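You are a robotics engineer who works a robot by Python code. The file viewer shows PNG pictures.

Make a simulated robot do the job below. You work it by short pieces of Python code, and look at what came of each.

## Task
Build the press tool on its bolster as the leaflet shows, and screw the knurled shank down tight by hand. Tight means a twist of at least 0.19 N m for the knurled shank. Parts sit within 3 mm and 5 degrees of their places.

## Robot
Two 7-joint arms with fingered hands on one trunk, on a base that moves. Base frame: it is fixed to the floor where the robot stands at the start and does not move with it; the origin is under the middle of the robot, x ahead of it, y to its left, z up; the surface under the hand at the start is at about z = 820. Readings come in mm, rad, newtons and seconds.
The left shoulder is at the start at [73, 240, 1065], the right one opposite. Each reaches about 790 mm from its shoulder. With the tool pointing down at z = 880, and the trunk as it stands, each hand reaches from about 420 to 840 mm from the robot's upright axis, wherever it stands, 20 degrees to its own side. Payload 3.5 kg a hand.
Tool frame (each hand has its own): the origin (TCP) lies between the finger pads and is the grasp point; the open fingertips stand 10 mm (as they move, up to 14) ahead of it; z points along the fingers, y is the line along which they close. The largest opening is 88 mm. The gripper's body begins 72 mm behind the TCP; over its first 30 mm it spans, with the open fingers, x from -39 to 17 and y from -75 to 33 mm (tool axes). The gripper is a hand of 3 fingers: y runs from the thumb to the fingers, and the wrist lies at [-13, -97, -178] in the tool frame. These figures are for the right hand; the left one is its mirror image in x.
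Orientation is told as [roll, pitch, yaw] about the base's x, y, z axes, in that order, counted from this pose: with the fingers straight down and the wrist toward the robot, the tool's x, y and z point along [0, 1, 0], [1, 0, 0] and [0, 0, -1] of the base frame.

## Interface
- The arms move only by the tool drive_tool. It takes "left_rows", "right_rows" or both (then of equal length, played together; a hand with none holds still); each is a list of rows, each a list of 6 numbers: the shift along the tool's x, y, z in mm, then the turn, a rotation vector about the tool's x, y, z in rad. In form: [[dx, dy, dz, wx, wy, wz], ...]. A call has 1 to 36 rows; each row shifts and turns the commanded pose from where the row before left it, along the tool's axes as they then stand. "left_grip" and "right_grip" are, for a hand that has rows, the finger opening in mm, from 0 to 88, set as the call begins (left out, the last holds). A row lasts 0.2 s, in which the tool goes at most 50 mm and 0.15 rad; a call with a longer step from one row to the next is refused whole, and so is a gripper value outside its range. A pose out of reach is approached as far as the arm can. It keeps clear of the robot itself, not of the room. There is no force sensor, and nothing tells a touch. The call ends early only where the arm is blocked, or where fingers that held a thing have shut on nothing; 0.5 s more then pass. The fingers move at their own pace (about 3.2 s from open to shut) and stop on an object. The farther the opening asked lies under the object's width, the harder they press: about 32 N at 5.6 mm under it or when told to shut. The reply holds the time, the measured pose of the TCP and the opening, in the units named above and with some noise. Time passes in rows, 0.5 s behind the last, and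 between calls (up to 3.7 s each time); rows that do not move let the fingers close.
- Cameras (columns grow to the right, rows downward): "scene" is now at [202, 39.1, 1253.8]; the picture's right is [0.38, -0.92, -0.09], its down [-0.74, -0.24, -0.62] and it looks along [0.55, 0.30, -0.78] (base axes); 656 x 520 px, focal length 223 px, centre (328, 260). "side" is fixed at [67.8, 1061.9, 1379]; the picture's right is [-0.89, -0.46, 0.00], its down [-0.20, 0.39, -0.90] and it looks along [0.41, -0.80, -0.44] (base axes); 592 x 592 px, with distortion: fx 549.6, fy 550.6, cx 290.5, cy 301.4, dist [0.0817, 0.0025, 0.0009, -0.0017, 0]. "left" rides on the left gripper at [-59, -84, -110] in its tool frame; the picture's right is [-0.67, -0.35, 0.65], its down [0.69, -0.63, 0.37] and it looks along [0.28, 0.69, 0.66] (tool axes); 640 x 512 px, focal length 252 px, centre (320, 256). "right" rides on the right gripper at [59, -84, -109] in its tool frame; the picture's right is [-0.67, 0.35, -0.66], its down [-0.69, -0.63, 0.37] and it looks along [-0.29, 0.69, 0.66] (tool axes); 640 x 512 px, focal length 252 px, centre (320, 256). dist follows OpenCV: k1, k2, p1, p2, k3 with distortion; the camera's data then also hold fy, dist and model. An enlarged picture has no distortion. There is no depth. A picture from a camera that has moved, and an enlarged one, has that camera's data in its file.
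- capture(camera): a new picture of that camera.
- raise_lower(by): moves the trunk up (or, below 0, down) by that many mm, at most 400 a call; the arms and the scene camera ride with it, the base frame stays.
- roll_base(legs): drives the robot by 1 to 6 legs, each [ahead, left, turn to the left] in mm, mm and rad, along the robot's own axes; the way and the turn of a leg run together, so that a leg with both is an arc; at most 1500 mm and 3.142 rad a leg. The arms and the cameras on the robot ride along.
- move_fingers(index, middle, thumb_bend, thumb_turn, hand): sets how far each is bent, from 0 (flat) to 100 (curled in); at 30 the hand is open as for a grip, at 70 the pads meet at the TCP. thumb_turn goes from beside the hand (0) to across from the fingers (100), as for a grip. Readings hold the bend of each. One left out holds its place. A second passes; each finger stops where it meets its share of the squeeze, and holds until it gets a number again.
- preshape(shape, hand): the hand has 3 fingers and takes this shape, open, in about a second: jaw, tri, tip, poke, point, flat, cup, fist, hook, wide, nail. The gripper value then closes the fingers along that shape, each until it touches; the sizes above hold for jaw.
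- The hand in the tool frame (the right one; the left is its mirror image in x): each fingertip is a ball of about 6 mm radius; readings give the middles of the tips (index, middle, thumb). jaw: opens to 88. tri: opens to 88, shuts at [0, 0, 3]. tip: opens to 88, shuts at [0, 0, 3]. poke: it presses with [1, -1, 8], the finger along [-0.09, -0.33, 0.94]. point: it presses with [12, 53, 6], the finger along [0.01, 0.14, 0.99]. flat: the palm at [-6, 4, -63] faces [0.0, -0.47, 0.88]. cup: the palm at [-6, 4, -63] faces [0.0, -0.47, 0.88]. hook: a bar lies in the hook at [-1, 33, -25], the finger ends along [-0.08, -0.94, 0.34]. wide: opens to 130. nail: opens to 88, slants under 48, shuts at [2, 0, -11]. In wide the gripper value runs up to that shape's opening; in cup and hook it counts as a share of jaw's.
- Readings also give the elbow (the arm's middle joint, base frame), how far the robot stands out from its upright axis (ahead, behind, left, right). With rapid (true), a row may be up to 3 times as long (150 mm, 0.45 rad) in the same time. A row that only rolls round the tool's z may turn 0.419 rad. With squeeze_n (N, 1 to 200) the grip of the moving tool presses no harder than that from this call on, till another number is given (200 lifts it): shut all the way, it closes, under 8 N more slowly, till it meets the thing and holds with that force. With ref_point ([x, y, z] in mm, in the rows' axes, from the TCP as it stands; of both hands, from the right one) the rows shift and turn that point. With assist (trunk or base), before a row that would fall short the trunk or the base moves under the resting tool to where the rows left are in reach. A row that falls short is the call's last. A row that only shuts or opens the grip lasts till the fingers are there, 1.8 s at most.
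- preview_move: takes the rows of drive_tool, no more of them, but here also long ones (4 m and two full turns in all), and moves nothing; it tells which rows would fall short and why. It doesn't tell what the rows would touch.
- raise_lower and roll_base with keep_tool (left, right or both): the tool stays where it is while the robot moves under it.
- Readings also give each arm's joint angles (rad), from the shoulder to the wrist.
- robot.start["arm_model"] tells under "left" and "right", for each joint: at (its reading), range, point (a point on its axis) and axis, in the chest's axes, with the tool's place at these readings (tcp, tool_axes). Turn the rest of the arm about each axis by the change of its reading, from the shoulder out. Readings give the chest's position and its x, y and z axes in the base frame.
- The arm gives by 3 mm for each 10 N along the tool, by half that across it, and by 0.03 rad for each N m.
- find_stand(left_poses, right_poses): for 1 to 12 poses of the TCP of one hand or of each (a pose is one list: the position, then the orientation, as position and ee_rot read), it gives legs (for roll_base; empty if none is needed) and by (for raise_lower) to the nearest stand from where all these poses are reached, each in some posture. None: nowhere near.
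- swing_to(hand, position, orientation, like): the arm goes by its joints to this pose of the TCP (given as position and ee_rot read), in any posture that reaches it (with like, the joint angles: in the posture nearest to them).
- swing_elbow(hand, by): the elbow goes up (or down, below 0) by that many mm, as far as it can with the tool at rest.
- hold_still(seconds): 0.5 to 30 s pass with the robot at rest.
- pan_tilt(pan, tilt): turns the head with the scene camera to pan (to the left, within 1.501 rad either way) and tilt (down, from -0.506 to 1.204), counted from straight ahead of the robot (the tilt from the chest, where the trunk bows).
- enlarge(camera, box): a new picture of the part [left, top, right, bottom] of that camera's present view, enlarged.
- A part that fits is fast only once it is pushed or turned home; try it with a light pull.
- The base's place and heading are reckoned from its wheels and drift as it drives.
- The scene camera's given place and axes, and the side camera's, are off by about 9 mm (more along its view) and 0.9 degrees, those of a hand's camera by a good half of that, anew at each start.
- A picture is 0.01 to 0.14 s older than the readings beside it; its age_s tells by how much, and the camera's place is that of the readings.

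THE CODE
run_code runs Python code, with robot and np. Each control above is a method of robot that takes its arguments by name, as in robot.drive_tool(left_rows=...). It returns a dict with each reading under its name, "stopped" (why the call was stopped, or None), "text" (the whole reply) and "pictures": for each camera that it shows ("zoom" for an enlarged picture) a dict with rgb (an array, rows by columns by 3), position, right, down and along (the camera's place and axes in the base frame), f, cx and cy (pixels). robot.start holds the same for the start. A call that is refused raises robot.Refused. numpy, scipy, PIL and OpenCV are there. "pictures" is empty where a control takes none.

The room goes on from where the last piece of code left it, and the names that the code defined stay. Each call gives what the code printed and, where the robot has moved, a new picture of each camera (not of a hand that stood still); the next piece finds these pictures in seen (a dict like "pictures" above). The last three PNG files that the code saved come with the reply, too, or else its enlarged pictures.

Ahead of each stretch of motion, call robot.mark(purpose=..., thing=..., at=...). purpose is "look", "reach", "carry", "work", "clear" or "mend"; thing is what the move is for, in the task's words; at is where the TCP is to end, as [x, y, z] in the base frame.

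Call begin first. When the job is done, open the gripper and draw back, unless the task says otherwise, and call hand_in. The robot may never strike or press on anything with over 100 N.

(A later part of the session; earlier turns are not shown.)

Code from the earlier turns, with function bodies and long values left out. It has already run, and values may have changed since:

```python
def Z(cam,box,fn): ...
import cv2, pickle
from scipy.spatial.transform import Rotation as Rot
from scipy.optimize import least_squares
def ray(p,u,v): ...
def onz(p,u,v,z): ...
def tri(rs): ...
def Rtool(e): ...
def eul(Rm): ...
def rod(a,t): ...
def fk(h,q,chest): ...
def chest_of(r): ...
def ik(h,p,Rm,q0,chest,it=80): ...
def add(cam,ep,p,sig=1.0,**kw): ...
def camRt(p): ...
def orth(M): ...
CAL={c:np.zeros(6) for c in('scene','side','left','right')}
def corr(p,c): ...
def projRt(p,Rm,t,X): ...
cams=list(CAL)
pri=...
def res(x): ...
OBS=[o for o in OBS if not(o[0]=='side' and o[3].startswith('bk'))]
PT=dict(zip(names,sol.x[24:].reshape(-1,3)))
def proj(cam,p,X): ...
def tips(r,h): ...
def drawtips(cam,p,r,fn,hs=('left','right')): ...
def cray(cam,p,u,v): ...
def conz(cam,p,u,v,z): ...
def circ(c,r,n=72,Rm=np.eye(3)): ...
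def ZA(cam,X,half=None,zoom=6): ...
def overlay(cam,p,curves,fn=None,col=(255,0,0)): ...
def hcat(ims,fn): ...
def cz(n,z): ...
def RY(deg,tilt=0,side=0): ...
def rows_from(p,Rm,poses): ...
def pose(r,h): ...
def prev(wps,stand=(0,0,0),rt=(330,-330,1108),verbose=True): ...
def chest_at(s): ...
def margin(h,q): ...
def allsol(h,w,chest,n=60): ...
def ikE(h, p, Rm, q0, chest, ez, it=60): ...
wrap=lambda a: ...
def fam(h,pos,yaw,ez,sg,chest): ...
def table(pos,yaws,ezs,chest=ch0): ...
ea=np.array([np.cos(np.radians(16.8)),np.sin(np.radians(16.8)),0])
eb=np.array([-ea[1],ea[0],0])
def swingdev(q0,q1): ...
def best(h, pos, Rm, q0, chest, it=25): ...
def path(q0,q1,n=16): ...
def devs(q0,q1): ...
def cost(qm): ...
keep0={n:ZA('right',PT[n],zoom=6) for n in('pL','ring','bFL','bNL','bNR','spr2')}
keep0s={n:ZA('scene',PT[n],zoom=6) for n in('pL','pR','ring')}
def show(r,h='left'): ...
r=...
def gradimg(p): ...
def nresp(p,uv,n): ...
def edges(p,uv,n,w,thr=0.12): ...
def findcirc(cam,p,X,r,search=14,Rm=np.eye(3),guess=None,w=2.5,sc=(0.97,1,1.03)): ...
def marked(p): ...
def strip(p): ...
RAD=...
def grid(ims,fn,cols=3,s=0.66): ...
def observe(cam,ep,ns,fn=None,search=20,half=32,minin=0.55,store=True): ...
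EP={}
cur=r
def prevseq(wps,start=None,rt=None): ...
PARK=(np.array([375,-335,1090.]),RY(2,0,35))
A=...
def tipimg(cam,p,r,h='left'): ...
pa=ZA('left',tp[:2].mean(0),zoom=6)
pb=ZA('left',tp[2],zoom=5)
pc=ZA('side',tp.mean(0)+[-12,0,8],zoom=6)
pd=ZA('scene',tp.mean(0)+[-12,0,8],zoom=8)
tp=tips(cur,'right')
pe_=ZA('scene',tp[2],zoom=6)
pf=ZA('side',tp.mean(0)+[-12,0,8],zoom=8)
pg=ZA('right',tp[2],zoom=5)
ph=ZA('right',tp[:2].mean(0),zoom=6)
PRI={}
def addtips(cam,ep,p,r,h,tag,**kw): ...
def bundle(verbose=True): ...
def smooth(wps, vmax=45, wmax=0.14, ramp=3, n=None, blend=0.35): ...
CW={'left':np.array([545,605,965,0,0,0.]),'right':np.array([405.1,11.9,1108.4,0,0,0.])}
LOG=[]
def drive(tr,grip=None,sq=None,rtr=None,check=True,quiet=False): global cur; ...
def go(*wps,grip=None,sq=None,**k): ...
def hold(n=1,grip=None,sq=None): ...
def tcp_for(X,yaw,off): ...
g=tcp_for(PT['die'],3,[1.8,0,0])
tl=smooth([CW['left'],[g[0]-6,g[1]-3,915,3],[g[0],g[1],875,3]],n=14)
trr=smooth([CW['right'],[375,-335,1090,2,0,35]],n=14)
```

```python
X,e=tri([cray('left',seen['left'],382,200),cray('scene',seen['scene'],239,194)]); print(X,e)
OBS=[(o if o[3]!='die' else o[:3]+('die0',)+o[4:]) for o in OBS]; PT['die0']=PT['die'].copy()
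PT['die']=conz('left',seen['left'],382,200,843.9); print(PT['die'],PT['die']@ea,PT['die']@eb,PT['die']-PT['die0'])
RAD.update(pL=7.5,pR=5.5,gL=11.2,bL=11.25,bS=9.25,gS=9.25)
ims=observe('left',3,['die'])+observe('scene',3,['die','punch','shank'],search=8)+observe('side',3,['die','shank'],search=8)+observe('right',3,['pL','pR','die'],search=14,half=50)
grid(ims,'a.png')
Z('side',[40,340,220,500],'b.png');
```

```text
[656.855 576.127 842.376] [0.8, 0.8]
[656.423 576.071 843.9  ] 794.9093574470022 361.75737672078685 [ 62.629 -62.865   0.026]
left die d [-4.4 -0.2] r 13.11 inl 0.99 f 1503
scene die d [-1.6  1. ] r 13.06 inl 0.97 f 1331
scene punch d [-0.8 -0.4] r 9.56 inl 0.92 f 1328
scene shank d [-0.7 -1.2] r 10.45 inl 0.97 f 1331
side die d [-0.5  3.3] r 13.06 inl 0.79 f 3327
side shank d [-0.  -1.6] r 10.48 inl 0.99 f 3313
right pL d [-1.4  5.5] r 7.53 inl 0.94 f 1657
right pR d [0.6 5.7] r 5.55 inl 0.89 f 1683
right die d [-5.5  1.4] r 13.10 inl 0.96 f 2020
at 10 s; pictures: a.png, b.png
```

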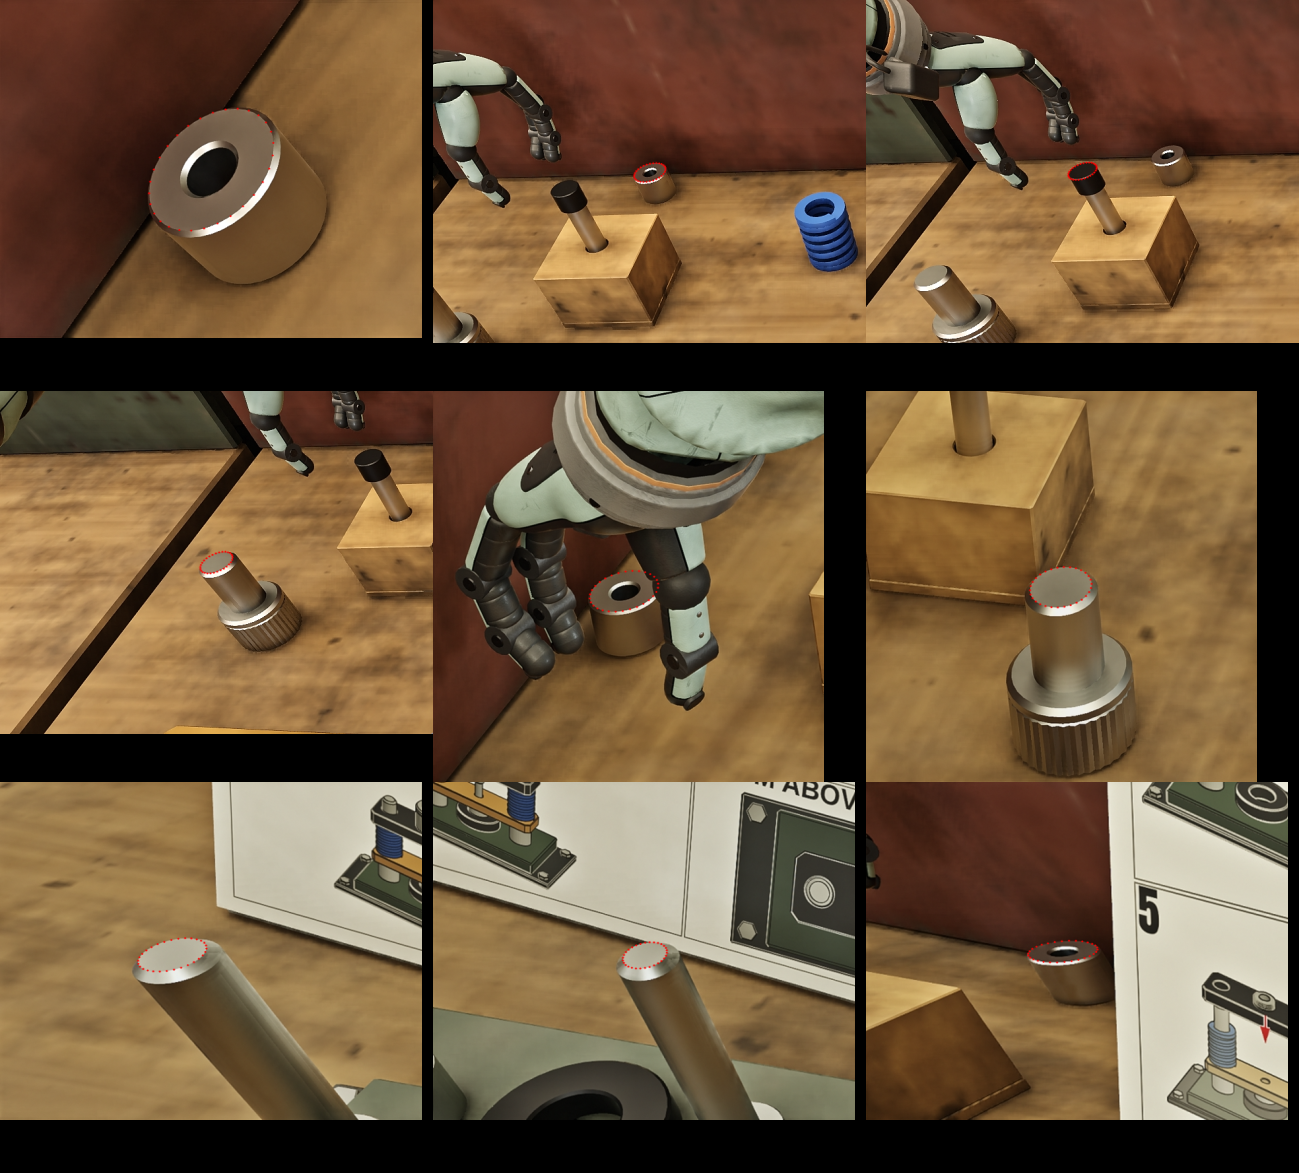

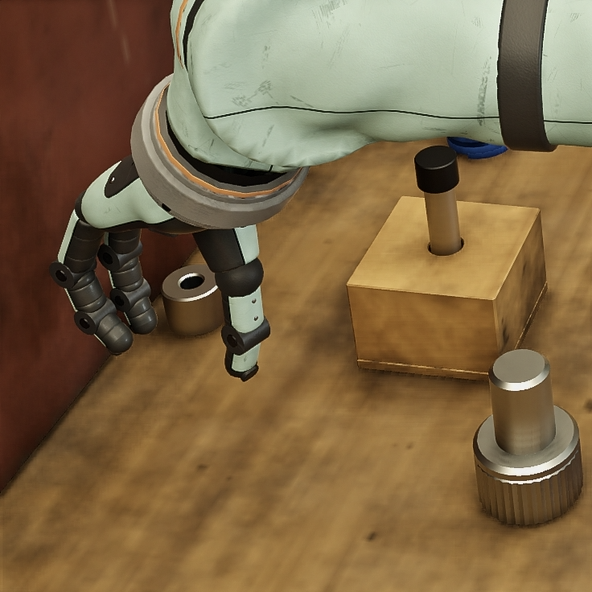

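```python
bundle()
P,Rm=pose(cur,'left')
h1=ZA('side',P+[-25,0,60],zoom=4.2); h2=ZA('scene',P+[-25,-15,70],zoom=7)
hcat([h1['rgb'],h2['rgb']],'a.png')
Pr,Rr=pose(cur,'right')
h3=ZA('side',Pr+Rr@[20,-30,-80],zoom=6); 
w1=ZA('left',[680,590,825],zoom=2.2)
hcat([h3['rgb'],w1['rgb']],'b.png')
```

```text
rms 0.46 []
scene [-0.24  2.19  0.07] [-5.7  7.2  2.5] sd [0.9  0.75 0.71]
side [  1.9   -2.82 -10.46] [-0.7 -2.9  6.9] sd [1.39 1.72 0.91]
left [ 1.15 -0.42  2.1 ] [-6.3 -1.7  1. ] sd [0.48 0.51 0.42]
right [-2.16 -1.6  -5.93] [ 0.3 -2.2  3. ] sd [0.59 0.6  1.03]
('right', 2) [-0.02  0.07  0.  ] [-0.5 -0.2  0. ]
('right', 3) [ 0.01 -0.11  0.02] [0.6 0.2 0.2]
('scene', 3) [ 0.01  0.02 -0.01] [-0.   0.3 -0.2]
('left', 3) [0.05 0.12 0.01] [-0.8  0.3  0.3]
{'bFL': [416.4, 104.7, 834.0], 'bL': [283.1, 284.8, 837.5], 'bNL': [334.2, 79.7, 833.8], 'bNR': [399.4, -136.2, 835.0], 'bS': [331.1, 170.6, 837.6], 'bk1': [498.3, 548.6, 868.9], 'bk2': [519.0, 483.0, 869.4], 'bk3': [584.6, 504.4, 868.8], 'bk4': [563.3, 569.9, 869.2], 'boss': [307.1, 227.5, 847.5], 'die': [656.6, 576.6, 843.5], 'die0': [594.1, 638.9, 843.9], 'gL': [367.2, 443.2, 833.1], 'gM': [351.0, 503.2, 833.5], 'gS': [335.1, 563.0, 833.2], 'leaf1': [474.8, 260.6, 823.1], 'pL': [390.2, 43.5, 959.4], 'pR': [426.3, -75.3, 959.1], 'punch': [541.5, 526.8, 917.8], 'ring': [408.0, -16.2, 858.7], 'shank': [447.6, 598.1, 887.3], 'spr1': [375.3, 365.3, 866.0], 'spr2': [627.1, 390.6, 865.9]}
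at 10 s; pictures: a.png, b.png
```

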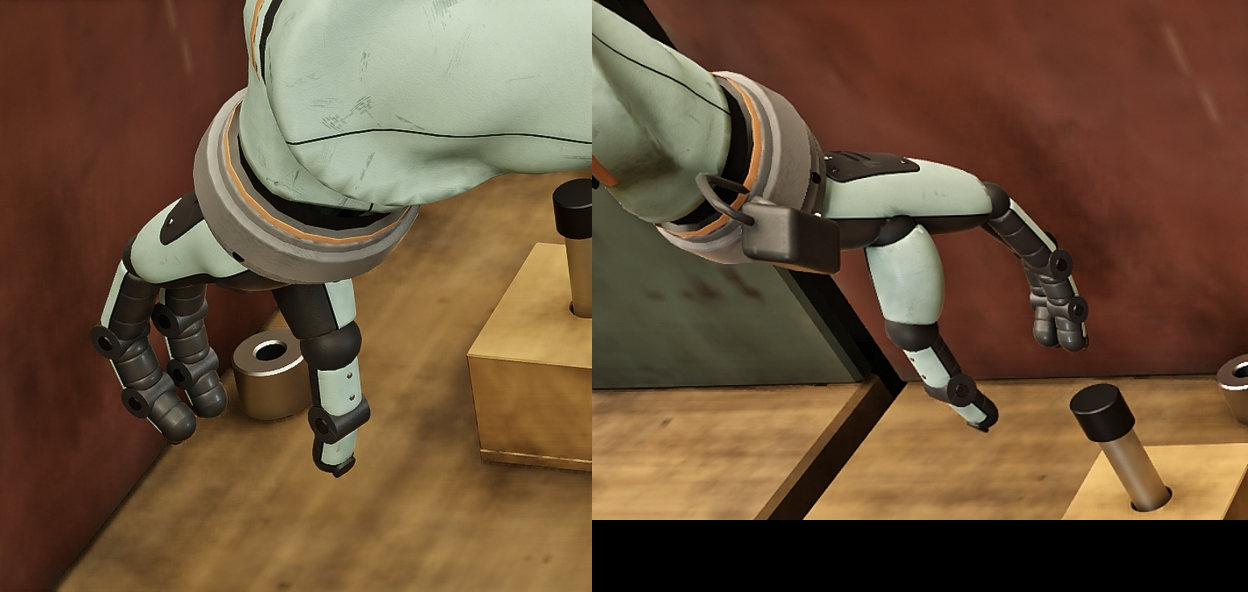

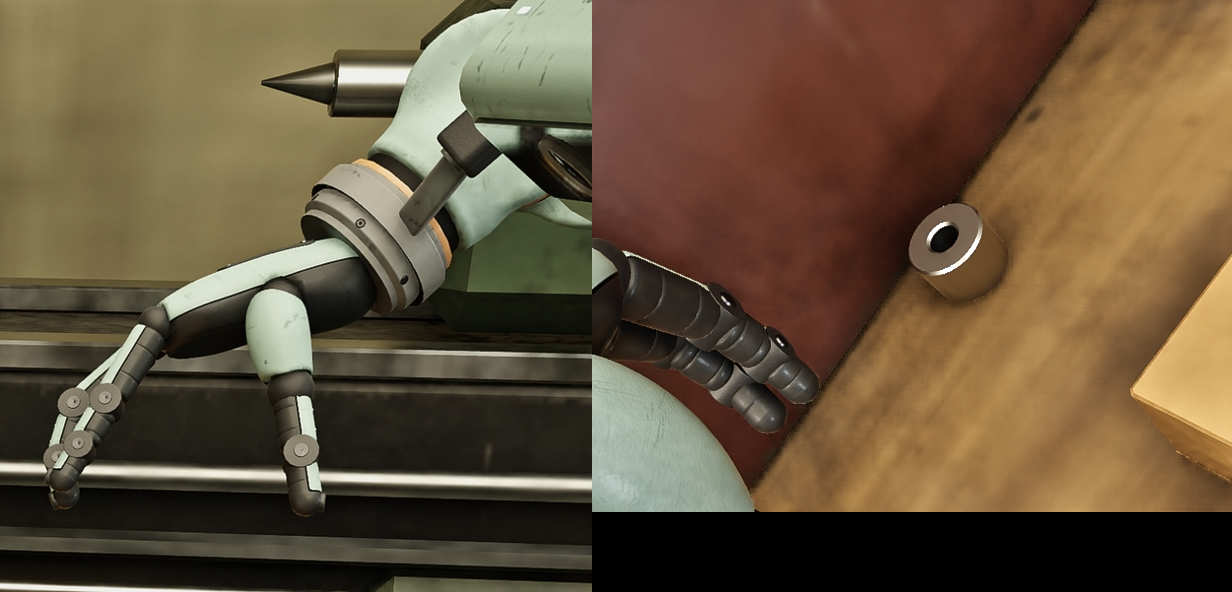

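```python
T2=lambda X:(Rm.T@(X-P)).round(1)
def onx(cam,p,u,v,x):
    o,d=cray(cam,p,u,v); o=Rm.T@(o-P); d=Rm.T@d; return (o+d*(x-o[0])/d[0]).round(1)
for n,rs in dict(iPIP=[('scene',h2,469,263),('left',w1,135,300)],iDIP=[('scene',h2,484,309),('left',w1,188,341)],tMCP=[('scene',h2,319,330),('side',h1,331,343)]).items():
    X,e=tri([cray(*a) for a in rs]); print(n,T2(X),e)
for n,uv,xs in(('mPIP',(104,342),(18,22)),('mDIP',(134,403),(15,19)),('iPIP+',(162,319),(-6,-2)),('iDIP+',(179,375),(-3,0)),('mMCP',(133,255),(14,18)),('tIP',(322,425),(6,8))):
    print(n,[onx('side',h1,*uv,x) for x in xs])
for n,uv,xs in(('iMCP',(398,199),(-8,-12)),('tIP',(369,389),(-7,)),('tB',(310,235),(0,-6))):
    print(n,[onx('scene',h2,*uv,x) for x in xs])
print('wall',[(round(conz('left',w1,*uv,822.5)@ea,1),round(conz('left',w1,*uv,822.5)@eb)) for uv in((505,2),(425,120),(260,350),(163,487))],PT['die']@ea,PT['die']@eb)
def seg(a,b,ra,rb,n): return [np.r_[np.array(a)*(1-t)+np.array(b)*t,ra*(1-t)+rb*t] for t in np.linspace(0,1,n)]
ax7=np.array([0,0.602,0.799]); camz=np.array([.28,.69,.66])
def handmodel(gap):
    d=(gap-45)/2; S_=[]
    for ch in([(-10,20,-75),(-11,42+.35*d,-38),(-9,39+.8*d,-14),(-5.3,28+d,3.5)],[(17,24,-76),(14,47+.35*d,-38),(11.5,42+.8*d,-13),(9,29+d,3)]):
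        S_+=seg(ch[0],ch[1],8,7.5,7)+seg(ch[1],ch[2],8.3,7.5,5)+seg(ch[2],ch[3],6.5,6.3,4)
    th=[(0,-28,-82),(0,-28-.4*d,-42),(0,-28-.8*d,-15),(0,-28.3-d,3)]
    S_+=seg(th[0],th[1],14,10,6)+seg(th[1],th[2],8,8.5,5)+seg(th[2],th[3],7,6.8,4)
    for x in(0,12,24): S_+=seg((x-3,14,-77),(x,-45,-103),12,19,7)
    c=np.array([13,-97,-178])+ax7*62; u=np.array([1.,0,0]); v=np.cross(ax7,u)
    for a in np.linspace(0,2*np.pi,20,endpoint=False): S_.append(np.r_[c+29*(np.cos(a)*u+np.sin(a)*v),16])
    S_+=seg(c-ax7*25,c-ax7*125,34,46,5)
    cc=np.array([-59,-84,-110]); S_+=seg(cc-camz*13,cc-camz*18,19,19,2)+seg(cc-camz*15,c+[-35,0,0],8,8,4)
    return np.array(S_)
HM=handmodel(45); ims=[]
for cam,p in(('side',h1),('scene',h2)):
    im=p['rgb'].copy(); Rc_,t=corr(p,CAL[cam])
    for s in HM:
        X=P+Rm@s[:3]; uv=proj(cam,p,X)[0]; cv2.circle(im,(int(uv[0]),int(uv[1])),int(s[3]*p['f']/((X-t)@Rc_)[2]),(255,0,0),1)
    ims.append(im)
hcat(ims,'a.png')
```

```text
iPIP [-13.9  35.4 -31.9] [0.2, 0.2]
iDIP [-12.4  31.9 -11.5] [0.5, 0.5]
tMCP [ -1.2 -36.8 -44.5] [0.2, 0.2]
mPIP [array([ 18. ,  43.7, -33.8]), array([ 22. ,  38.7, -38.2])]
mDIP [array([15. , 40. , -7.5]), array([ 19. ,  35. , -12.1])]
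iPIP+ [array([ -6. ,  43.1, -26.8]), array([ -2. ,  38.4, -31. ])]
iDIP+ [array([-3. , 37.3, -7.1]), array([  0. ,  33.7, -10.4])]
mMCP [array([ 14. ,  26. , -71.2]), array([ 18. ,  21.1, -75.2])]
tIP [array([  6. , -33.7, -15.8]), array([  8. , -35.9, -18. ])]
iMCP [array([ -8. ,  23.9, -67.5]), array([-12. ,  20.8, -69.7])]
tIP [array([ -7. , -36.3, -16.2])]
tB [array([  0. , -15.8, -73.8]), array([ -6. , -20. , -76.9])]
wall [(np.float64(821.3), 252), (np.float64(819.8), 303), (np.float64(820.9), 413), (np.float64(821.0), 485)] 795.2041317409416 362.25891211595007
at 10 s; pictures: a.png
```

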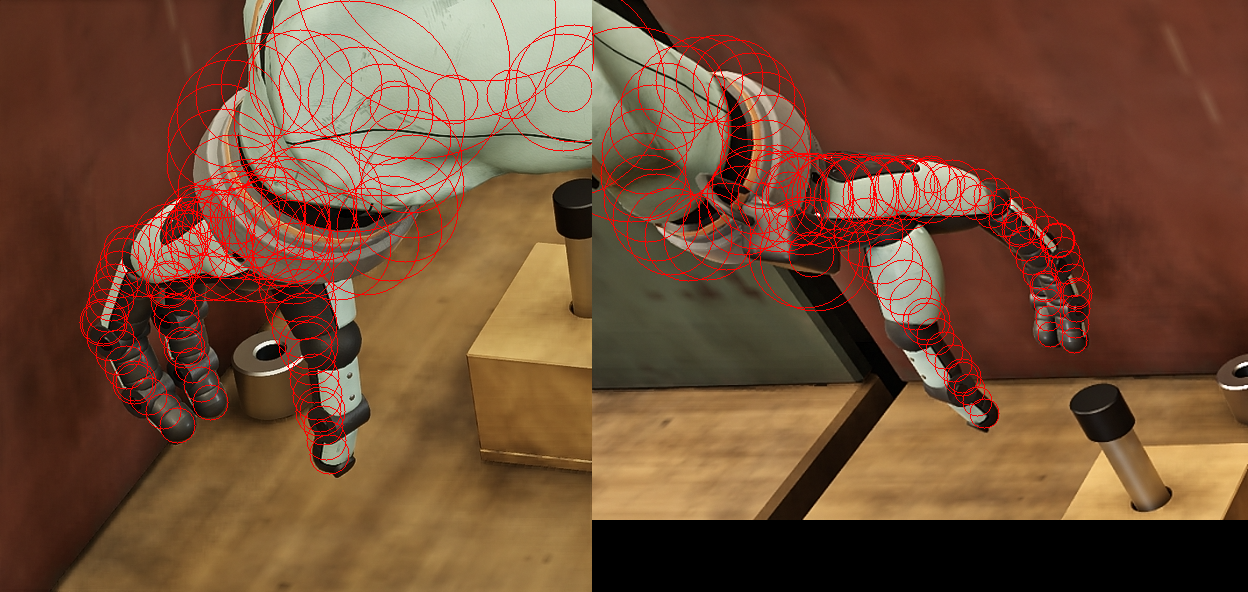

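```python
def handmodel(gap):
    d=(gap-45)/2; S_=[]
    for ch in([(-10,22,-69),(-7.5,37+.4*d,-32),(-6.3,33+.8*d,-11),(-5.3,27.8+d,4)],[(16,23,-73),(14,41+.4*d,-36),(11,37+.8*d,-11),(9,28.7+d,3)]):
        S_+=seg(ch[0],ch[1],8,7.5,7)+seg(ch[1],ch[2],8.6,7.6,5)+seg(ch[2],ch[3],6.5,6.2,4)
    th=[(0,-25,-78),(-1,-37-.4*d,-44.5),(0,-35.5-.8*d,-16.5),(0,-28.3-d,3)]
    S_+=seg(th[0],th[1],14,10,6)+seg(th[1],th[2],8,8.8,5)+seg(th[2],th[3],7,6.8,4)
    for x in(-1,12,22): S_+=seg((x-3,14,-75),(x,-45,-100),12,18,7)
    c=np.array([11,-97,-178])+ax7*66; u=np.array([1.,0,0]); v=np.cross(ax7,u)
    for a in np.linspace(0,2*np.pi,20,endpoint=False): S_.append(np.r_[c+27*(np.cos(a)*u+np.sin(a)*v),16])
    S_+=seg(c-ax7*25,c-ax7*125,32,46,5)
    cc=np.array([-59,-84,-110]); S_+=seg(cc-camz*11,cc-camz*18,18,18,2)+seg(cc-camz*15,c+[-35,0,0],8,8,4)
    return np.array(S_)
TZ=822.5
def sd_cyl(X,c,r,top):
    dr=np.linalg.norm(X[:,:2]-c[:2],axis=1)-r; dz=X[:,2]-top
    return np.where((dr<0)&(dz<0),np.maximum(dr,dz),np.hypot(np.maximum(dr,0),np.maximum(dz,0)))
def sd_box(X,c,ha,hb,top,ang=16.8):
    u=np.array([np.cos(np.radians(ang)),np.sin(np.radians(ang))]); D_=X[:,:2]-c[:2]
    q=np.c_[abs(D_@u)-ha,abs(D_@[-u[1],u[0]])-hb,X[:,2]-top]; return np.linalg.norm(np.maximum(q,0),axis=1)+np.minimum(q.max(1),0)
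def sd_leaf(X):
    a=X@ea-529.5; b=X@eb; z=X[:,2]-822; n=(-a*264+z*149)/303; s=(a*149+z*264)/303
    q=np.c_[np.maximum(n,a-200),s-304,abs(b+97)-211]; return np.linalg.norm(np.maximum(q,0),axis=1)+np.minimum(q.max(1),0)
OB=dict(wall=lambda X:821.5-X@ea,table=lambda X:X[:,2]-TZ,leaf=sd_leaf,
 punch=lambda X:sd_cyl(X,PT['punch'],9.6,918),block=lambda X:sd_box(X,(PT['bk1']+PT['bk3'])/2,35,35,869.3),
 shank=lambda X:np.minimum(sd_cyl(X,PT['shank'],12.5,887.5),sd_cyl(X,PT['shank'],23,853)),
 spr1=lambda X:sd_cyl(X,PT['spr1'],19,866.5),spr2=lambda X:sd_cyl(X,PT['spr2'],19,866.5),
 pL=lambda X:np.minimum(sd_cyl(X,PT['pL'],10,960),sd_cyl(X,PT['pL'],14.5,870)),pR=lambda X:np.minimum(sd_cyl(X,PT['pR'],8,960),sd_cyl(X,PT['pR'],14.5,870)))
_HM={}
def clear(w,gap,extra=None):
    if gap not in _HM: _HM[gap]=handmodel(gap)
    H=_HM[gap] if extra is None else np.vstack([_HM[gap],extra]); X=np.array(w[:3])+H[:,:3]@RY(*w[3:]).T
    return {k:round(float((f(X)-H[:,3]).min()),1) for k,f in OB.items()}
def clearpath(tr,gap,extra=None,lim=60):
    tr=np.array(tr); tr=np.vstack([tr,(tr[1:]+tr[:-1])/2]); cs=[clear(w,gap,extra) for w in tr]; return {k:min(c[k] for c in cs) for k in OB if min(c[k] for c in cs)<lim}
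ch=chest_of(cur); qc=np.array(cur['left_joint angles'])
print('now',clear(CW['left'],45))
for yaw in(-70,-55,-40,-25,-10,5):
  for tilt in(0,-8,-16):
    for side in(0,8,16,24,32):
        Rg=RY(yaw,tilt,side); c=np.r_[PT['die'][:2],836]; w=np.r_[c-Rg@[1.8,2,3.2],yaw,tilt,side]; cl=clear(w,36)
        if cl['wall']<0 or cl['punch']<2: continue
        q,ok=ik('left',w[:3],Rg,qc,ch)
        bestr=max((min(v for k,v in clear(np.r_[np.r_[PT['ring'][:2],867.5]-RY(y,tilt,side)@[1.8,0,3.2],y,tilt,side],34).items() if k in('pL','pR')),y) for y in range(140,320,5))
        print(yaw,tilt,side,'wall',cl['wall'],'punch',cl['punch'],'block',cl['block'],'reach',ok,round(q[3],2),round(margin('left',q).min(),2),'ring',bestr)
```

```text
now {'wall': 17.0, 'table': 42.3, 'leaf': 267.1, 'punch': 69.8, 'block': 58.8, 'shank': 92.7, 'spr1': 237.4, 'spr2': 216.2, 'pL': 509.5, 'pR': 622.8}
-70 0 16 wall 12.0 punch 74.3 block 59.6 reach False 0.03 0.0 ring (11.2, 190)
-70 0 24 wall 12.4 punch 63.3 block 49.9 reach False 0.12 0.09 ring (7.8, 305)
-70 0 32 wall 12.9 punch 49.0 block 39.8 reach False 0.45 0.42 ring (9.8, 285)
-70 -8 16 wall 12.0 punch 76.1 block 60.2 reach False 0.03 0.0 ring (12.9, 190)
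-70 -8 24 wall 12.4 punch 65.6 block 50.3 reach False 0.1 0.06 ring (12.1, 305)
-70 -8 32 wall 12.9 punch 55.7 block 38.0 reach False 0.43 0.4 ring (11.9, 295)
-70 -16 16 wall 12.1 punch 76.6 block 60.1 reach False 0.03 0.0 ring (16.0, 165)
-70 -16 24 wall 12.5 punch 67.6 block 48.4 reach False 0.08 0.04 ring (15.0, 305)
-70 -16 32 wall 13.0 punch 58.1 block 36.3 reach False 0.43 0.4 ring (15.6, 305)
-55 0 16 wall 4.2 punch 48.4 block 54.4 reach False 0.03 0.0 ring (11.2, 190)
-55 0 24 wall 6.4 punch 42.6 block 43.7 reach True 0.21 0.17 ring (7.8, 305)
-55 0 32 wall 7.5 punch 27.6 block 29.3 reach True 0.72 0.69 ring (9.8, 285)
-55 -8 8 wall 1.7 punch 66.9 block 59.7 reach False 0.47 0.44 ring (23.4, 195)
-55 -8 16 wall 5.0 punch 58.4 block 51.6 reach False 0.03 0.0 ring (12.9, 190)
-55 -8 24 wall 7.2 punch 48.0 block 40.5 reach False 0.29 0.26 ring (12.1, 305)
-55 -8 32 wall 7.7 punch 32.4 block 27.3 reach True 0.65 0.62 ring (11.9, 295)
-55 -16 8 wall 3.7 punch 76.8 block 58.2 reach False 0.52 0.49 ring (23.2, 175)
-55 -16 16 wall 6.0 punch 68.5 block 49.1 reach False 0.03 0.0 ring (16.0, 165)
-55 -16 24 wall 7.5 punch 54.2 block 39.1 reach False 0.47 0.44 ring (15.0, 305)
-55 -16 32 wall 8.1 punch 39.0 block 26.9 reach True 0.55 0.51 ring (15.6, 305)
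-40 0 32 wall 1.3 punch 3.2 block 17.0 reach True 0.99 0.95 ring (9.8, 285)
-40 -8 24 wall 0.7 punch 20.9 block 19.8 reach True 0.79 0.76 ring (12.1, 305)
-40 -8 32 wall 2.7 punch 8.3 block 3.3 reach True 0.99 0.96 ring (11.9, 295)
-40 -16 16 wall 0.5 punch 35.8 block 25.7 reach True 0.43 0.39 ring (16.0, 165)
-40 -16 24 wall 2.5 punch 27.0 block 8.7 reach True 0.79 0.75 ring (15.0, 305)
-40 -16 32 wall 4.0 punch 10.7 block -9.0 reach True 0.98 0.95 ring (15.6, 305)
at 10 s; pictures: none, as the robot has not moved
```

```python
GY,GT,GS=-55,-3,28
Rg=RY(GY,GT,GS)
tp=np.array(cur['left_fingertips']); print((tp@Rg.T)[:,2])
cD=np.r_[PT['die'][:2],843.6-8.3]; wG=np.r_[cD-Rg@[1.2,0.5,3.2],GY,GT,GS]; print(wG,clear(wG,38))
for y in range(275,325,5): print(y,{k:v for k,v in clear(np.r_[np.r_[PT['ring'][:2],868]-RY(y,GT,GS)@[1.8,0,3.2],y,GT,GS],36).items() if k in('pL','pR')})
OB['die']=lambda X:sd_cyl(X,PT['die'],14.4,843.7)
up=np.array([0,0,1,0,0,0.])
wP=wG+up*24
tr=smooth([CW['left'],np.r_[(wP[:3]*0.5+CW['left'][:3]*0.5)-ea*8+[0,0,4],-42,GT,22],wP],wmax=0.13)
print(len(tr),clearpath(tr,40),clearpath([wP,wG],38))
print(prevseq([list(w) for w in tr]+[list(wG),list(wG+up*40),[560,540,1010,-58,GT,GS],[430,300,1020,-62,GT,GS],[408,-16,1000,-65,GT,GS],[408,-16,868,-65,GT,GS]]))
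# ring bore from the close pictures taken at the start
ims=[]
for cam,p in(('right',keep0['ring']),('scene',keep0s['ring'])):
    p['_m']=[]
    for z,r_ in((858.7,28.5),(858.7,15.5),(846.7,14.7)):
        f=findcirc(cam,p,cz('ring',z),r_,4,w=1.5); print(cam,z,conz(cam,p,*f[0],z).round(2),f[1:])
    ims.append(np.clip(marked(p)*1.0,0,255).astype(np.uint8))
hcat([(255*(i/255.)**0.55).astype(np.uint8) for i in ims],'a.png')
```

```text
[-4.562  3.076 -4.038]
[654.107 575.673 837.533 -55.     -3.     28.   ] {'wall': 6.0, 'table': 4.1, 'leaf': 206.8, 'punch': 36.6, 'block': 34.0, 'shank': 31.0, 'spr1': 227.8, 'spr2': 119.9, 'pL': 526.8, 'pR': 623.1}
275 {'pL': -5.3, 'pR': 14.3}
280 {'pL': -0.7, 'pR': 12.2}
285 {'pL': 4.2, 'pR': 10.1}
290 {'pL': 9.1, 'pR': 8.6}
295 {'pL': 13.9, 'pR': 7.7}
300 {'pL': 17.6, 'pR': 7.5}
305 {'pL': 19.2, 'pR': 8.0}
310 {'pL': 21.0, 'pR': 6.7}
315 {'pL': 22.8, 'pR': 4.8}
320 {'pL': 24.4, 'pR': 3.7}
12 {'wall': 5.7, 'table': 28.1, 'punch': 45.3, 'block': 48.6, 'shank': 44.7, 'die': 9.5} {'wall': 6.0, 'table': 4.1, 'punch': 36.6, 'block': 34.0, 'shank': 31.0, 'die': 4.0}
['left hand would fall short: row 17, 18 (row 17: joint 4, 5 at its end (1 is at the shoulder); short by 193.0 mm and 0.035 rad; another posture of the arm reaches the last pose; with assist the robot looks for a place from which the rows are in reach)']
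right 858.7 [408.53 -16.43 858.7 ] (np.float64(29.245166915043722), np.float64(0.7))
right 858.7 [408.48 -16.16 858.7 ] (np.float64(15.208631805998907), np.float64(1.0))
right 846.7 [408.23 -15.97 846.7 ] (np.float64(14.183434521653998), np.float64(0.5333333333333333))
scene 858.7 [408.9  -16.03 858.7 ] (np.float64(29.21417871189044), np.float64(0.8444444444444444))
scene 858.7 [408.62 -16.03 858.7 ] (np.float64(15.27673282285997), np.float64(0.8111111111111111))
scene 846.7 [408.33 -16.01 846.7 ] (np.float64(14.037063151833044), np.float64(0.5))
at 10 s; pictures: scene, side, a.png
```

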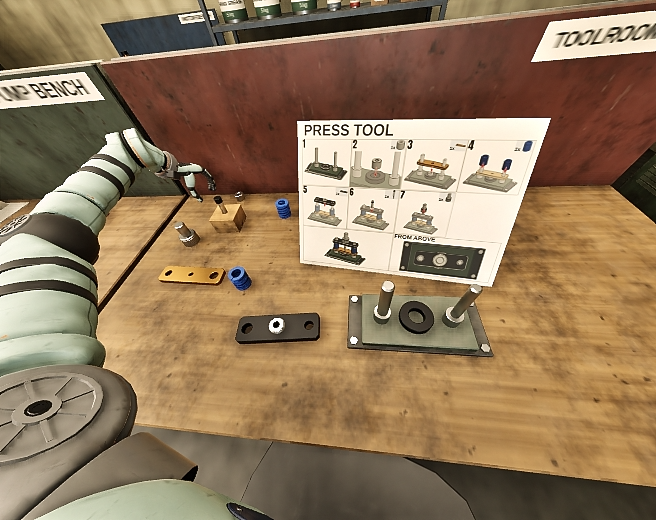

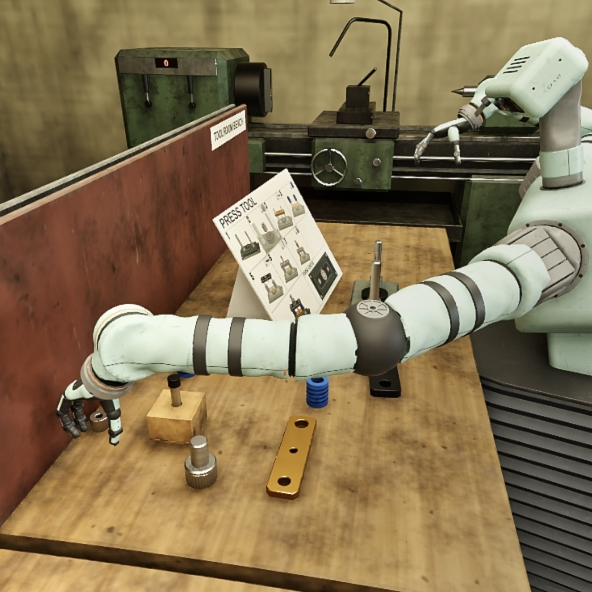

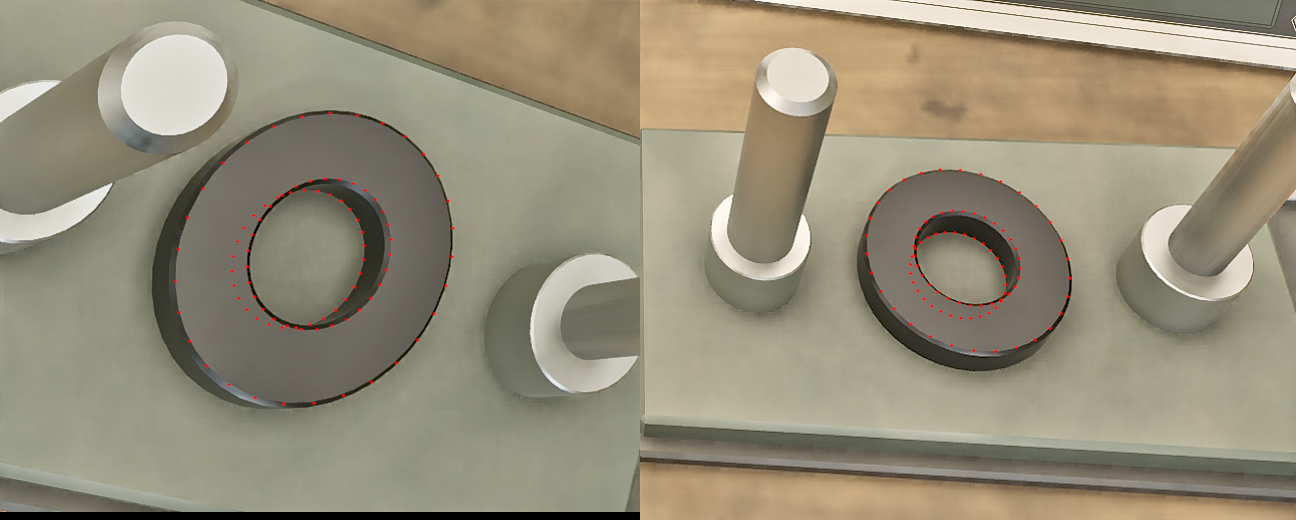

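```python
RAD['ring']=15.25; RAD['die']=13.07
die_save=PT['die'].copy()
for a,b in((755,400),(755,420),(750,430),(760,410)):
    PT['die']=a*ea+b*eb+[0,0,843.6]; d=PT['die']-die_save; d[2]=0
    w1_=wG+np.r_[d,0,0,0]; w2_=np.r_[np.r_[PT['die'][:2],839]-RY(-5)@[1.2,0,3.2],-5,0,0]
    print(a,b,clearpath(np.linspace(wG,w1_,6),30),clearpath(np.linspace(w1_,w2_,10),38),ik('left',w2_[:3],RY(-5),qc,ch)[0][3].round(2))
PT['die']=die_save
robot.mark(purpose='reach',thing='die button',at=wG[:3].tolist())
drive(tr,grip=39)
ims=observe('left',4,['die'])
p=ZA('side',PT['die']+[0,0,25],zoom=6); ims.append(tipimg('side',p,cur)); p=ZA('scene',PT['die']+[0,0,25],zoom=8); ims.append(tipimg('scene',p,cur)); grid(ims,'a.png',3,0.8)
print(tips(cur,'left')-PT['die'])
```

```text
755 400 {'wall': 7.2, 'table': 3.9, 'punch': 35.1, 'block': 18.4, 'shank': 3.4, 'die': -11.7} {'wall': 16.4, 'table': 4.1, 'punch': 31.5, 'block': 18.5, 'shank': 3.4, 'die': 3.6} 0.82
755 420 {'wall': 7.2, 'table': 3.9, 'punch': 36.6, 'block': 18.7, 'shank': 10.1, 'die': -16.2} {'wall': 16.4, 'table': 4.1, 'punch': 42.2, 'block': 18.7, 'shank': 11.8, 'die': 3.6} 0.71
750 430 {'wall': 7.2, 'table': 3.9, 'punch': 36.6, 'block': 18.2, 'shank': 10.9, 'die': -15.4} {'wall': 21.4, 'table': 4.1, 'punch': 49.5, 'block': 18.0, 'shank': 15.5, 'die': 3.6} 0.71
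760 410 {'wall': 7.2, 'table': 3.9, 'punch': 36.6, 'block': 22.4, 'shank': 9.0, 'die': -15.0} {'wall': 11.4, 'table': 4.1, 'punch': 34.7, 'block': 22.5, 'shank': 9.3, 'die': 3.6} 0.72
t 13.3 stop None pos [654.2, 576.0, 860.0] rot [ 27.73  -2.75 -54.72] gap 38.8 tips [[-5.7, 24.8, 2.5], [9.0, 25.8, 2.1], [-0.9, -26.2, 1.7]] 
   q [1.124, 1.196, -0.557, 0.564, -1.557, 1.281, 1.047] elbow [290.1, 472.1, 1029.9] chest [45.5, -0.2, 1070.2] base [-1.2, -4.0, -0.004]
   rows 12 cmd [654.1 575.7 861.5 -55.   -3.   28. ] err [ 0.1  0.3 -1.5] mrad [1. 6. 5.] bend [52.0, 53.0, 53.0, 100.0]
    ["left joints allow a turn about the tool's z of: [0.0, -0.524]"]
left die d [9.3 6.1] r 13.24 inl 0.87 f 1231
[[  8.914 -23.291  12.802]
 [ 19.761 -16.416  20.036]
 [-17.427  20.647  13.293]]
at 13 s; pictures: scene, left, side, a.png
```

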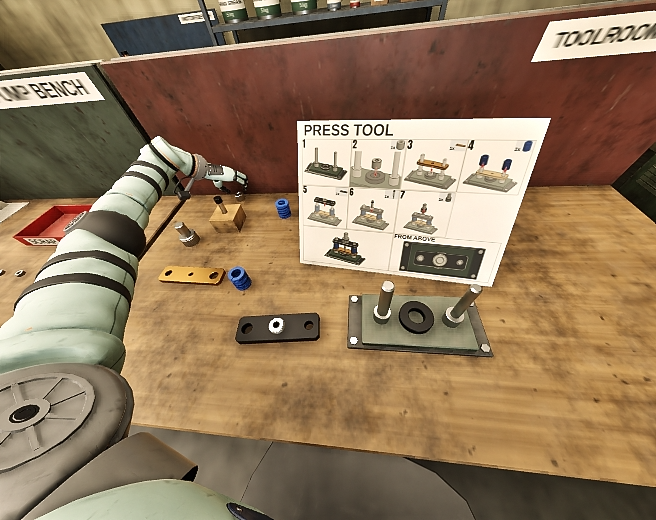

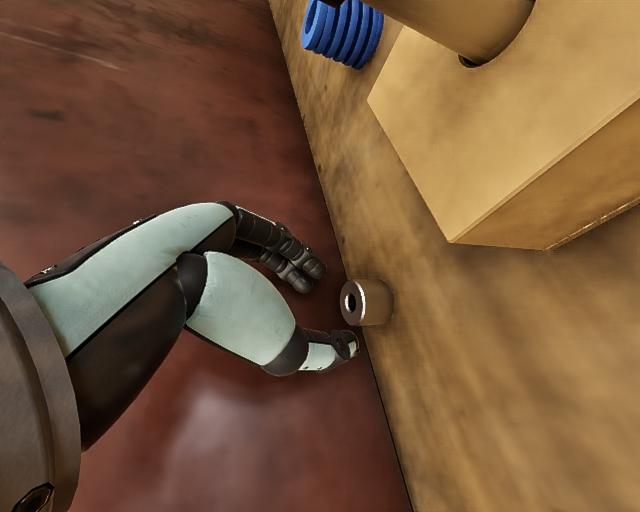

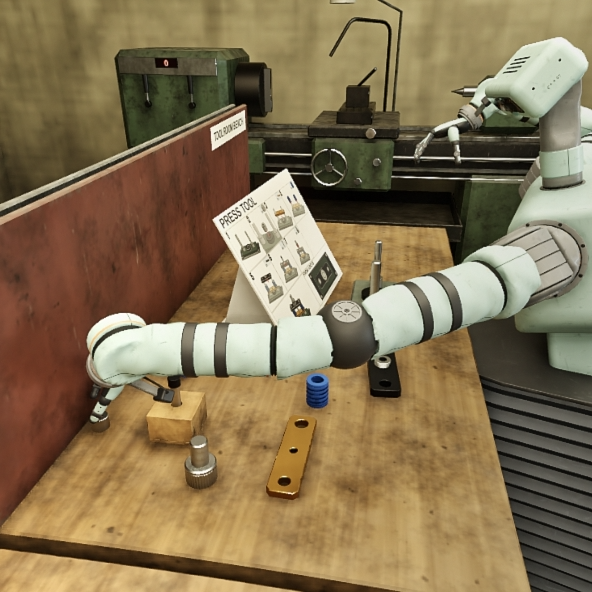

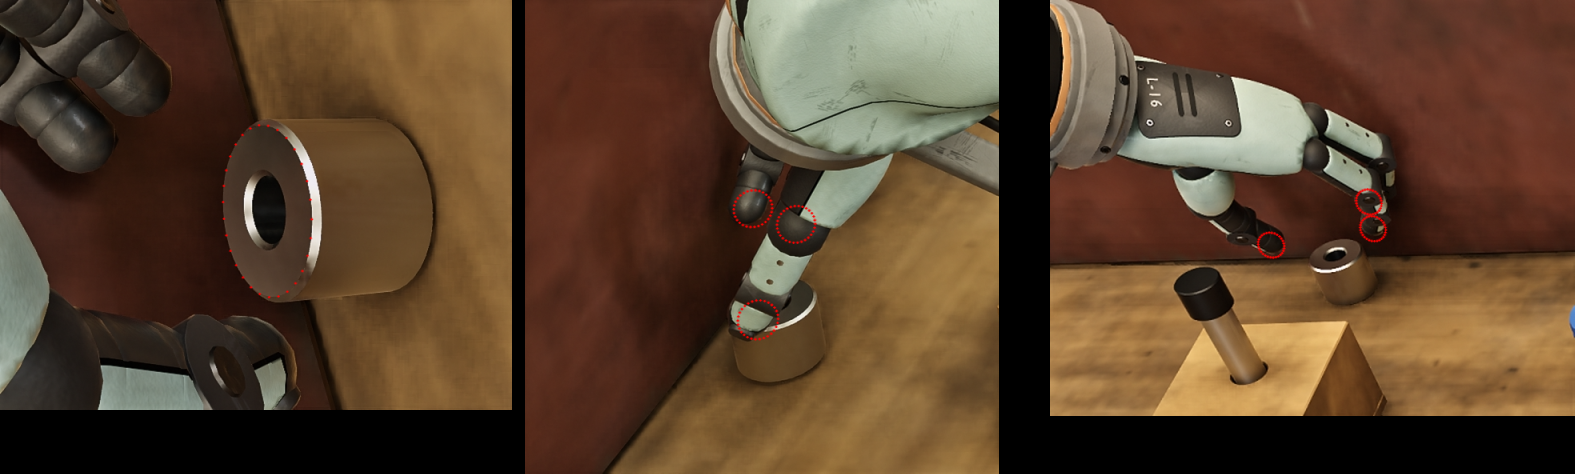

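```python
bundle(False); print(PT['die'])
wG=np.r_[np.r_[PT['die'][:2],836.3]-Rg@[0.8,0.3,2.5],GY,GT,GS]
spot=753*ea+420*eb+[0,0,836.3]; Y2=-15
wS=np.r_[spot-RY(Y2,GT,GS)@[0.8,0.3,2.5],Y2,GT,GS]
OB.pop('die')
tr2=smooth([wG,wG+up*5+(wS-wG)*0.1,wS+up*5-(wS-wG)*0.1,wS],wmax=0.12,ramp=2)
print(len(tr2),clearpath(tr2,30)); print(prevseq([list(wG)]+[list(w) for w in tr2]))
assert min(v for k,v in clearpath(tr2,30).items() if k!='table')>5
go(wG,vmax=10,ramp=2)
hold(1,grip=0,sq=14)
ims=[ZA('left',PT['die'],half=40)['rgb'],ZA('scene',PT['die']+[0,0,15],zoom=8)['rgb']]; grid(ims,'a.png',2,1)
print(tips(cur,'left')-PT['die'])
```

```text
rms 0.46 []
[656.636 577.225 843.236]
8 {'wall': 8.1, 'table': 4.5, 'punch': 21.8, 'block': 23.1, 'shank': 25.9}
['every row is in reach']
t 14.6 stop None pos [653.7, 576.8, 837.1] rot [ 27.67  -2.86 -54.72] gap 38.8 tips [[-5.7, 24.8, 2.5], [9.0, 25.8, 2.1], [-0.9, -26.2, 1.7]] 
   q [1.107, 1.157, -0.548, 0.518, -1.539, 1.257, 1.005] elbow [289.8, 464.7, 1015.7] chest [45.5, -0.2, 1070.2] base [-1.2, -4.0, -0.004]
   rows 4 cmd [654.9 576.5 838.1 -55.   -3.   28. ] err [-1.2  0.3 -1. ] mrad [-1.  6.  5.] bend [52.0, 53.0, 53.0, 100.0]
    ["left joints allow a turn about the tool's z of: [0.0, -0.524]"]
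t 16.1 stop None pos [653.4, 577.2, 837.2] rot [ 27.79  -2.86 -54.77] gap 22.7 tips [[-5.0, 17.1, 3.1], [8.7, 15.6, 3.1], [0.4, -17.8, 2.0]] 
   q [1.107, 1.157, -0.548, 0.518, -1.539, 1.257, 1.005] elbow [289.8, 464.7, 1015.7] chest [45.5, -0.2, 1070.2] base [-1.2, -4.0, -0.004]
   rows 1 cmd [654.9 576.5 838.1 -55.   -3.   28. ] err [-1.5  0.7 -0.9] mrad [-0.  4.  4.] bend [60.0, 61.0, 59.0, 100.0]
    ["left joints allow a turn about the tool's z of: [0.0, -0.524]"]
[[  4.328 -15.901 -10.249]
 [ 13.181  -7.426  -3.945]
 [-12.394  15.175  -8.507]]
at 16 s; pictures: scene, left, side, a.png
```

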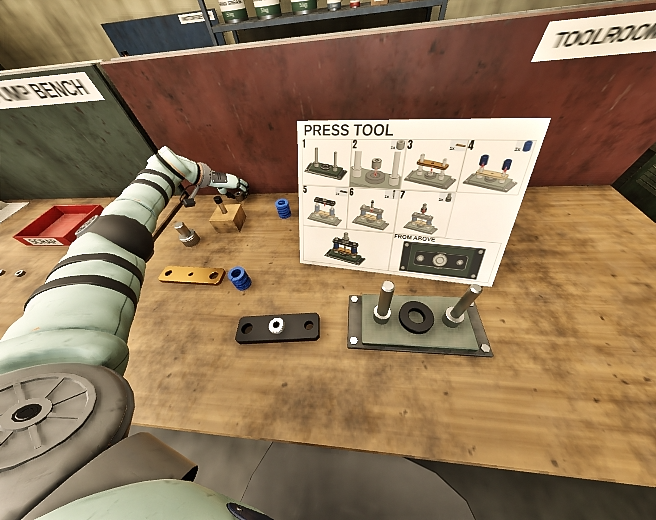

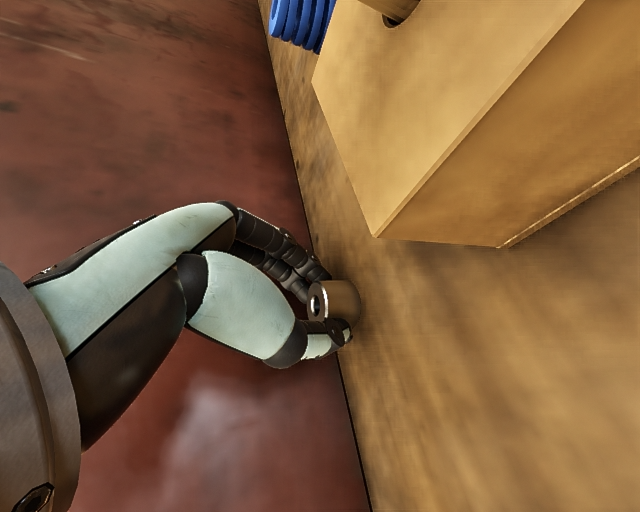

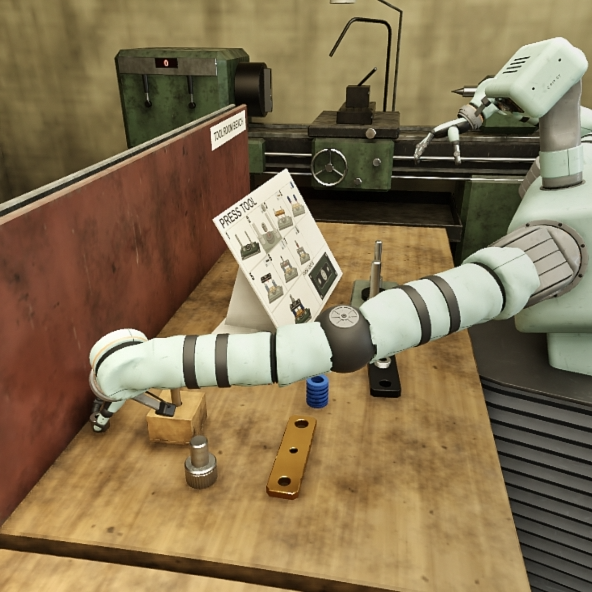

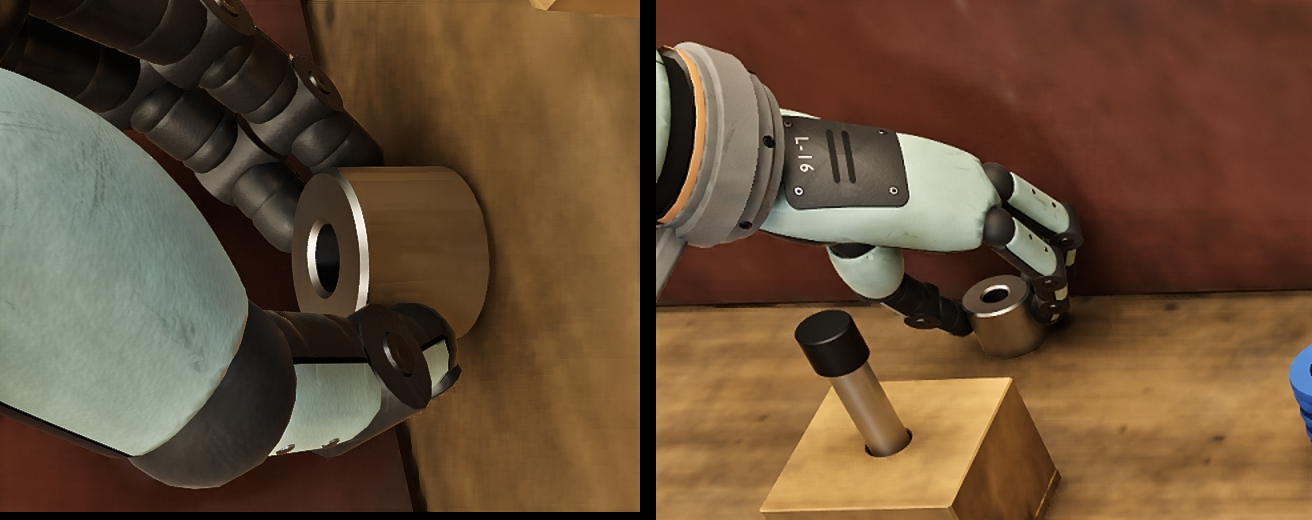

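```python
OBS=[(o if o[3]!='die' else o[:3]+('die1',)+o[4:]) for o in OBS]; PT['die1']=PT['die'].copy()
def locate(X,r,cs,search=14,Rm=np.eye(3),fn=None,half=35,minin=0.4):
    rs=[];ims=[];W=[]
    for cam in cs:
        p=ZA(cam,X,half=half) if cam in('left','right') else ZA(cam,X,zoom=6)
        f=findcirc(cam,p,X,r,search*(2 if cam=='left' else 1),Rm); ims.append(marked(p))
        if f is not None:
            print(' ',cam,'d',(f[0]-proj(cam,p,X)[0]).round(1),'r %.2f inl %.2f'%f[1:])
            if f[2]>minin: rs.append(cray(cam,p,*f[0]))
    if fn: grid(ims,fn,2 if len(ims)==4 else 3,0.8)
    if len(rs)>=2:
        Y,e=tri(rs); print('  ->',Y.round(2),e); return Y
    o,d=rs[0]; Y=o+d*(X[2]-o[2])/d[2]; print('  -> on z',Y.round(2)); return Y
robot.mark(purpose='carry',thing='die button (out from the wall)',at=wS[:3].tolist())
tr2[-1,2]-=0.4
drive(tr2)
hold(1,grip=38)
P,Rm=pose(cur,'left'); PT['die']=locate(np.r_[(P+Rm@[1,-0.5,2.5])[:2],843.3],13.07,['left','scene','side'],fn='a.png')
OB['die']=lambda X:sd_cyl(X,PT['die'],14.2,843.5)
wU=np.r_[np.r_[PT['die'][:2],839.0]-RY(-5)@[1.2,0,2.6],-5,0,0]
tr=smooth([CW['left'],wU],wmax=0.13,ramp=2); print(wU,clearpath(tr,38))
```

```text
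t 18.1 stop None pos [598.0, 618.5, 838.1] rot [ 28.02  -2.86 -15.13] gap 21.0 tips [[-6.0, 16.3, 4.1], [8.7, 15.6, 3.1], [0.4, -17.8, 2.0]] 
   q [0.717, 1.477, -0.581, 1.229, -1.998, 0.709, 2.58] elbow [198.0, 522.1, 1039.9] chest [45.1, -0.2, 1070.2] base [-1.2, -4.0, -0.004]
   rows 8 cmd [598.6 618.  837.7 -15.   -3.   28. ] err [-0.6  0.5  0.4] mrad [ 1.  2. -2.] bend [60.0, 61.0, 59.0, 100.0]
    ["left joints allow a turn about the tool's z of: [0.873, 0.0]"]
t 19.5 stop None pos [597.4, 618.8, 837.5] rot [ 27.96  -2.86 -15.36] gap 37.4 tips [[-5.2, 25.0, 4.0], [9.4, 25.6, 3.3], [0.3, -26.5, 3.4]] 
   q [0.719, 1.473, -0.581, 1.225, -1.997, 0.71, 2.574] elbow [195.9, 523.3, 1041.0] chest [45.0, -0.1, 1070.2] base [-1.2, -4.0, -0.004]
   rows 1 cmd [598.6 618.  837.7 -15.   -3.   28. ] err [-1.2  0.8 -0.2] mrad [-0.  2. -6.] bend [52.0, 53.0, 53.0, 100.0]
    ["left joints allow a turn about the tool's z of: [0.873, 0.0]"]
  left d [ 1.  -7.3] r 13.05 inl 0.92
  scene d [14.  -5.1] r 13.10 inl 0.48
  side d [-1.6 -0.6] r 13.10 inl 0.97
  -> [601.86 619.49 841.55] [2.7, 3.2, 1.7]
[601.752 618.291 841.6    -5.      0.      0.   ] {'wall': 16.2, 'table': 4.6, 'punch': 25.7, 'block': 25.3, 'shank': 44.0, 'die': 2.2}
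at 20 s; pictures: scene, left, side, a.png
```

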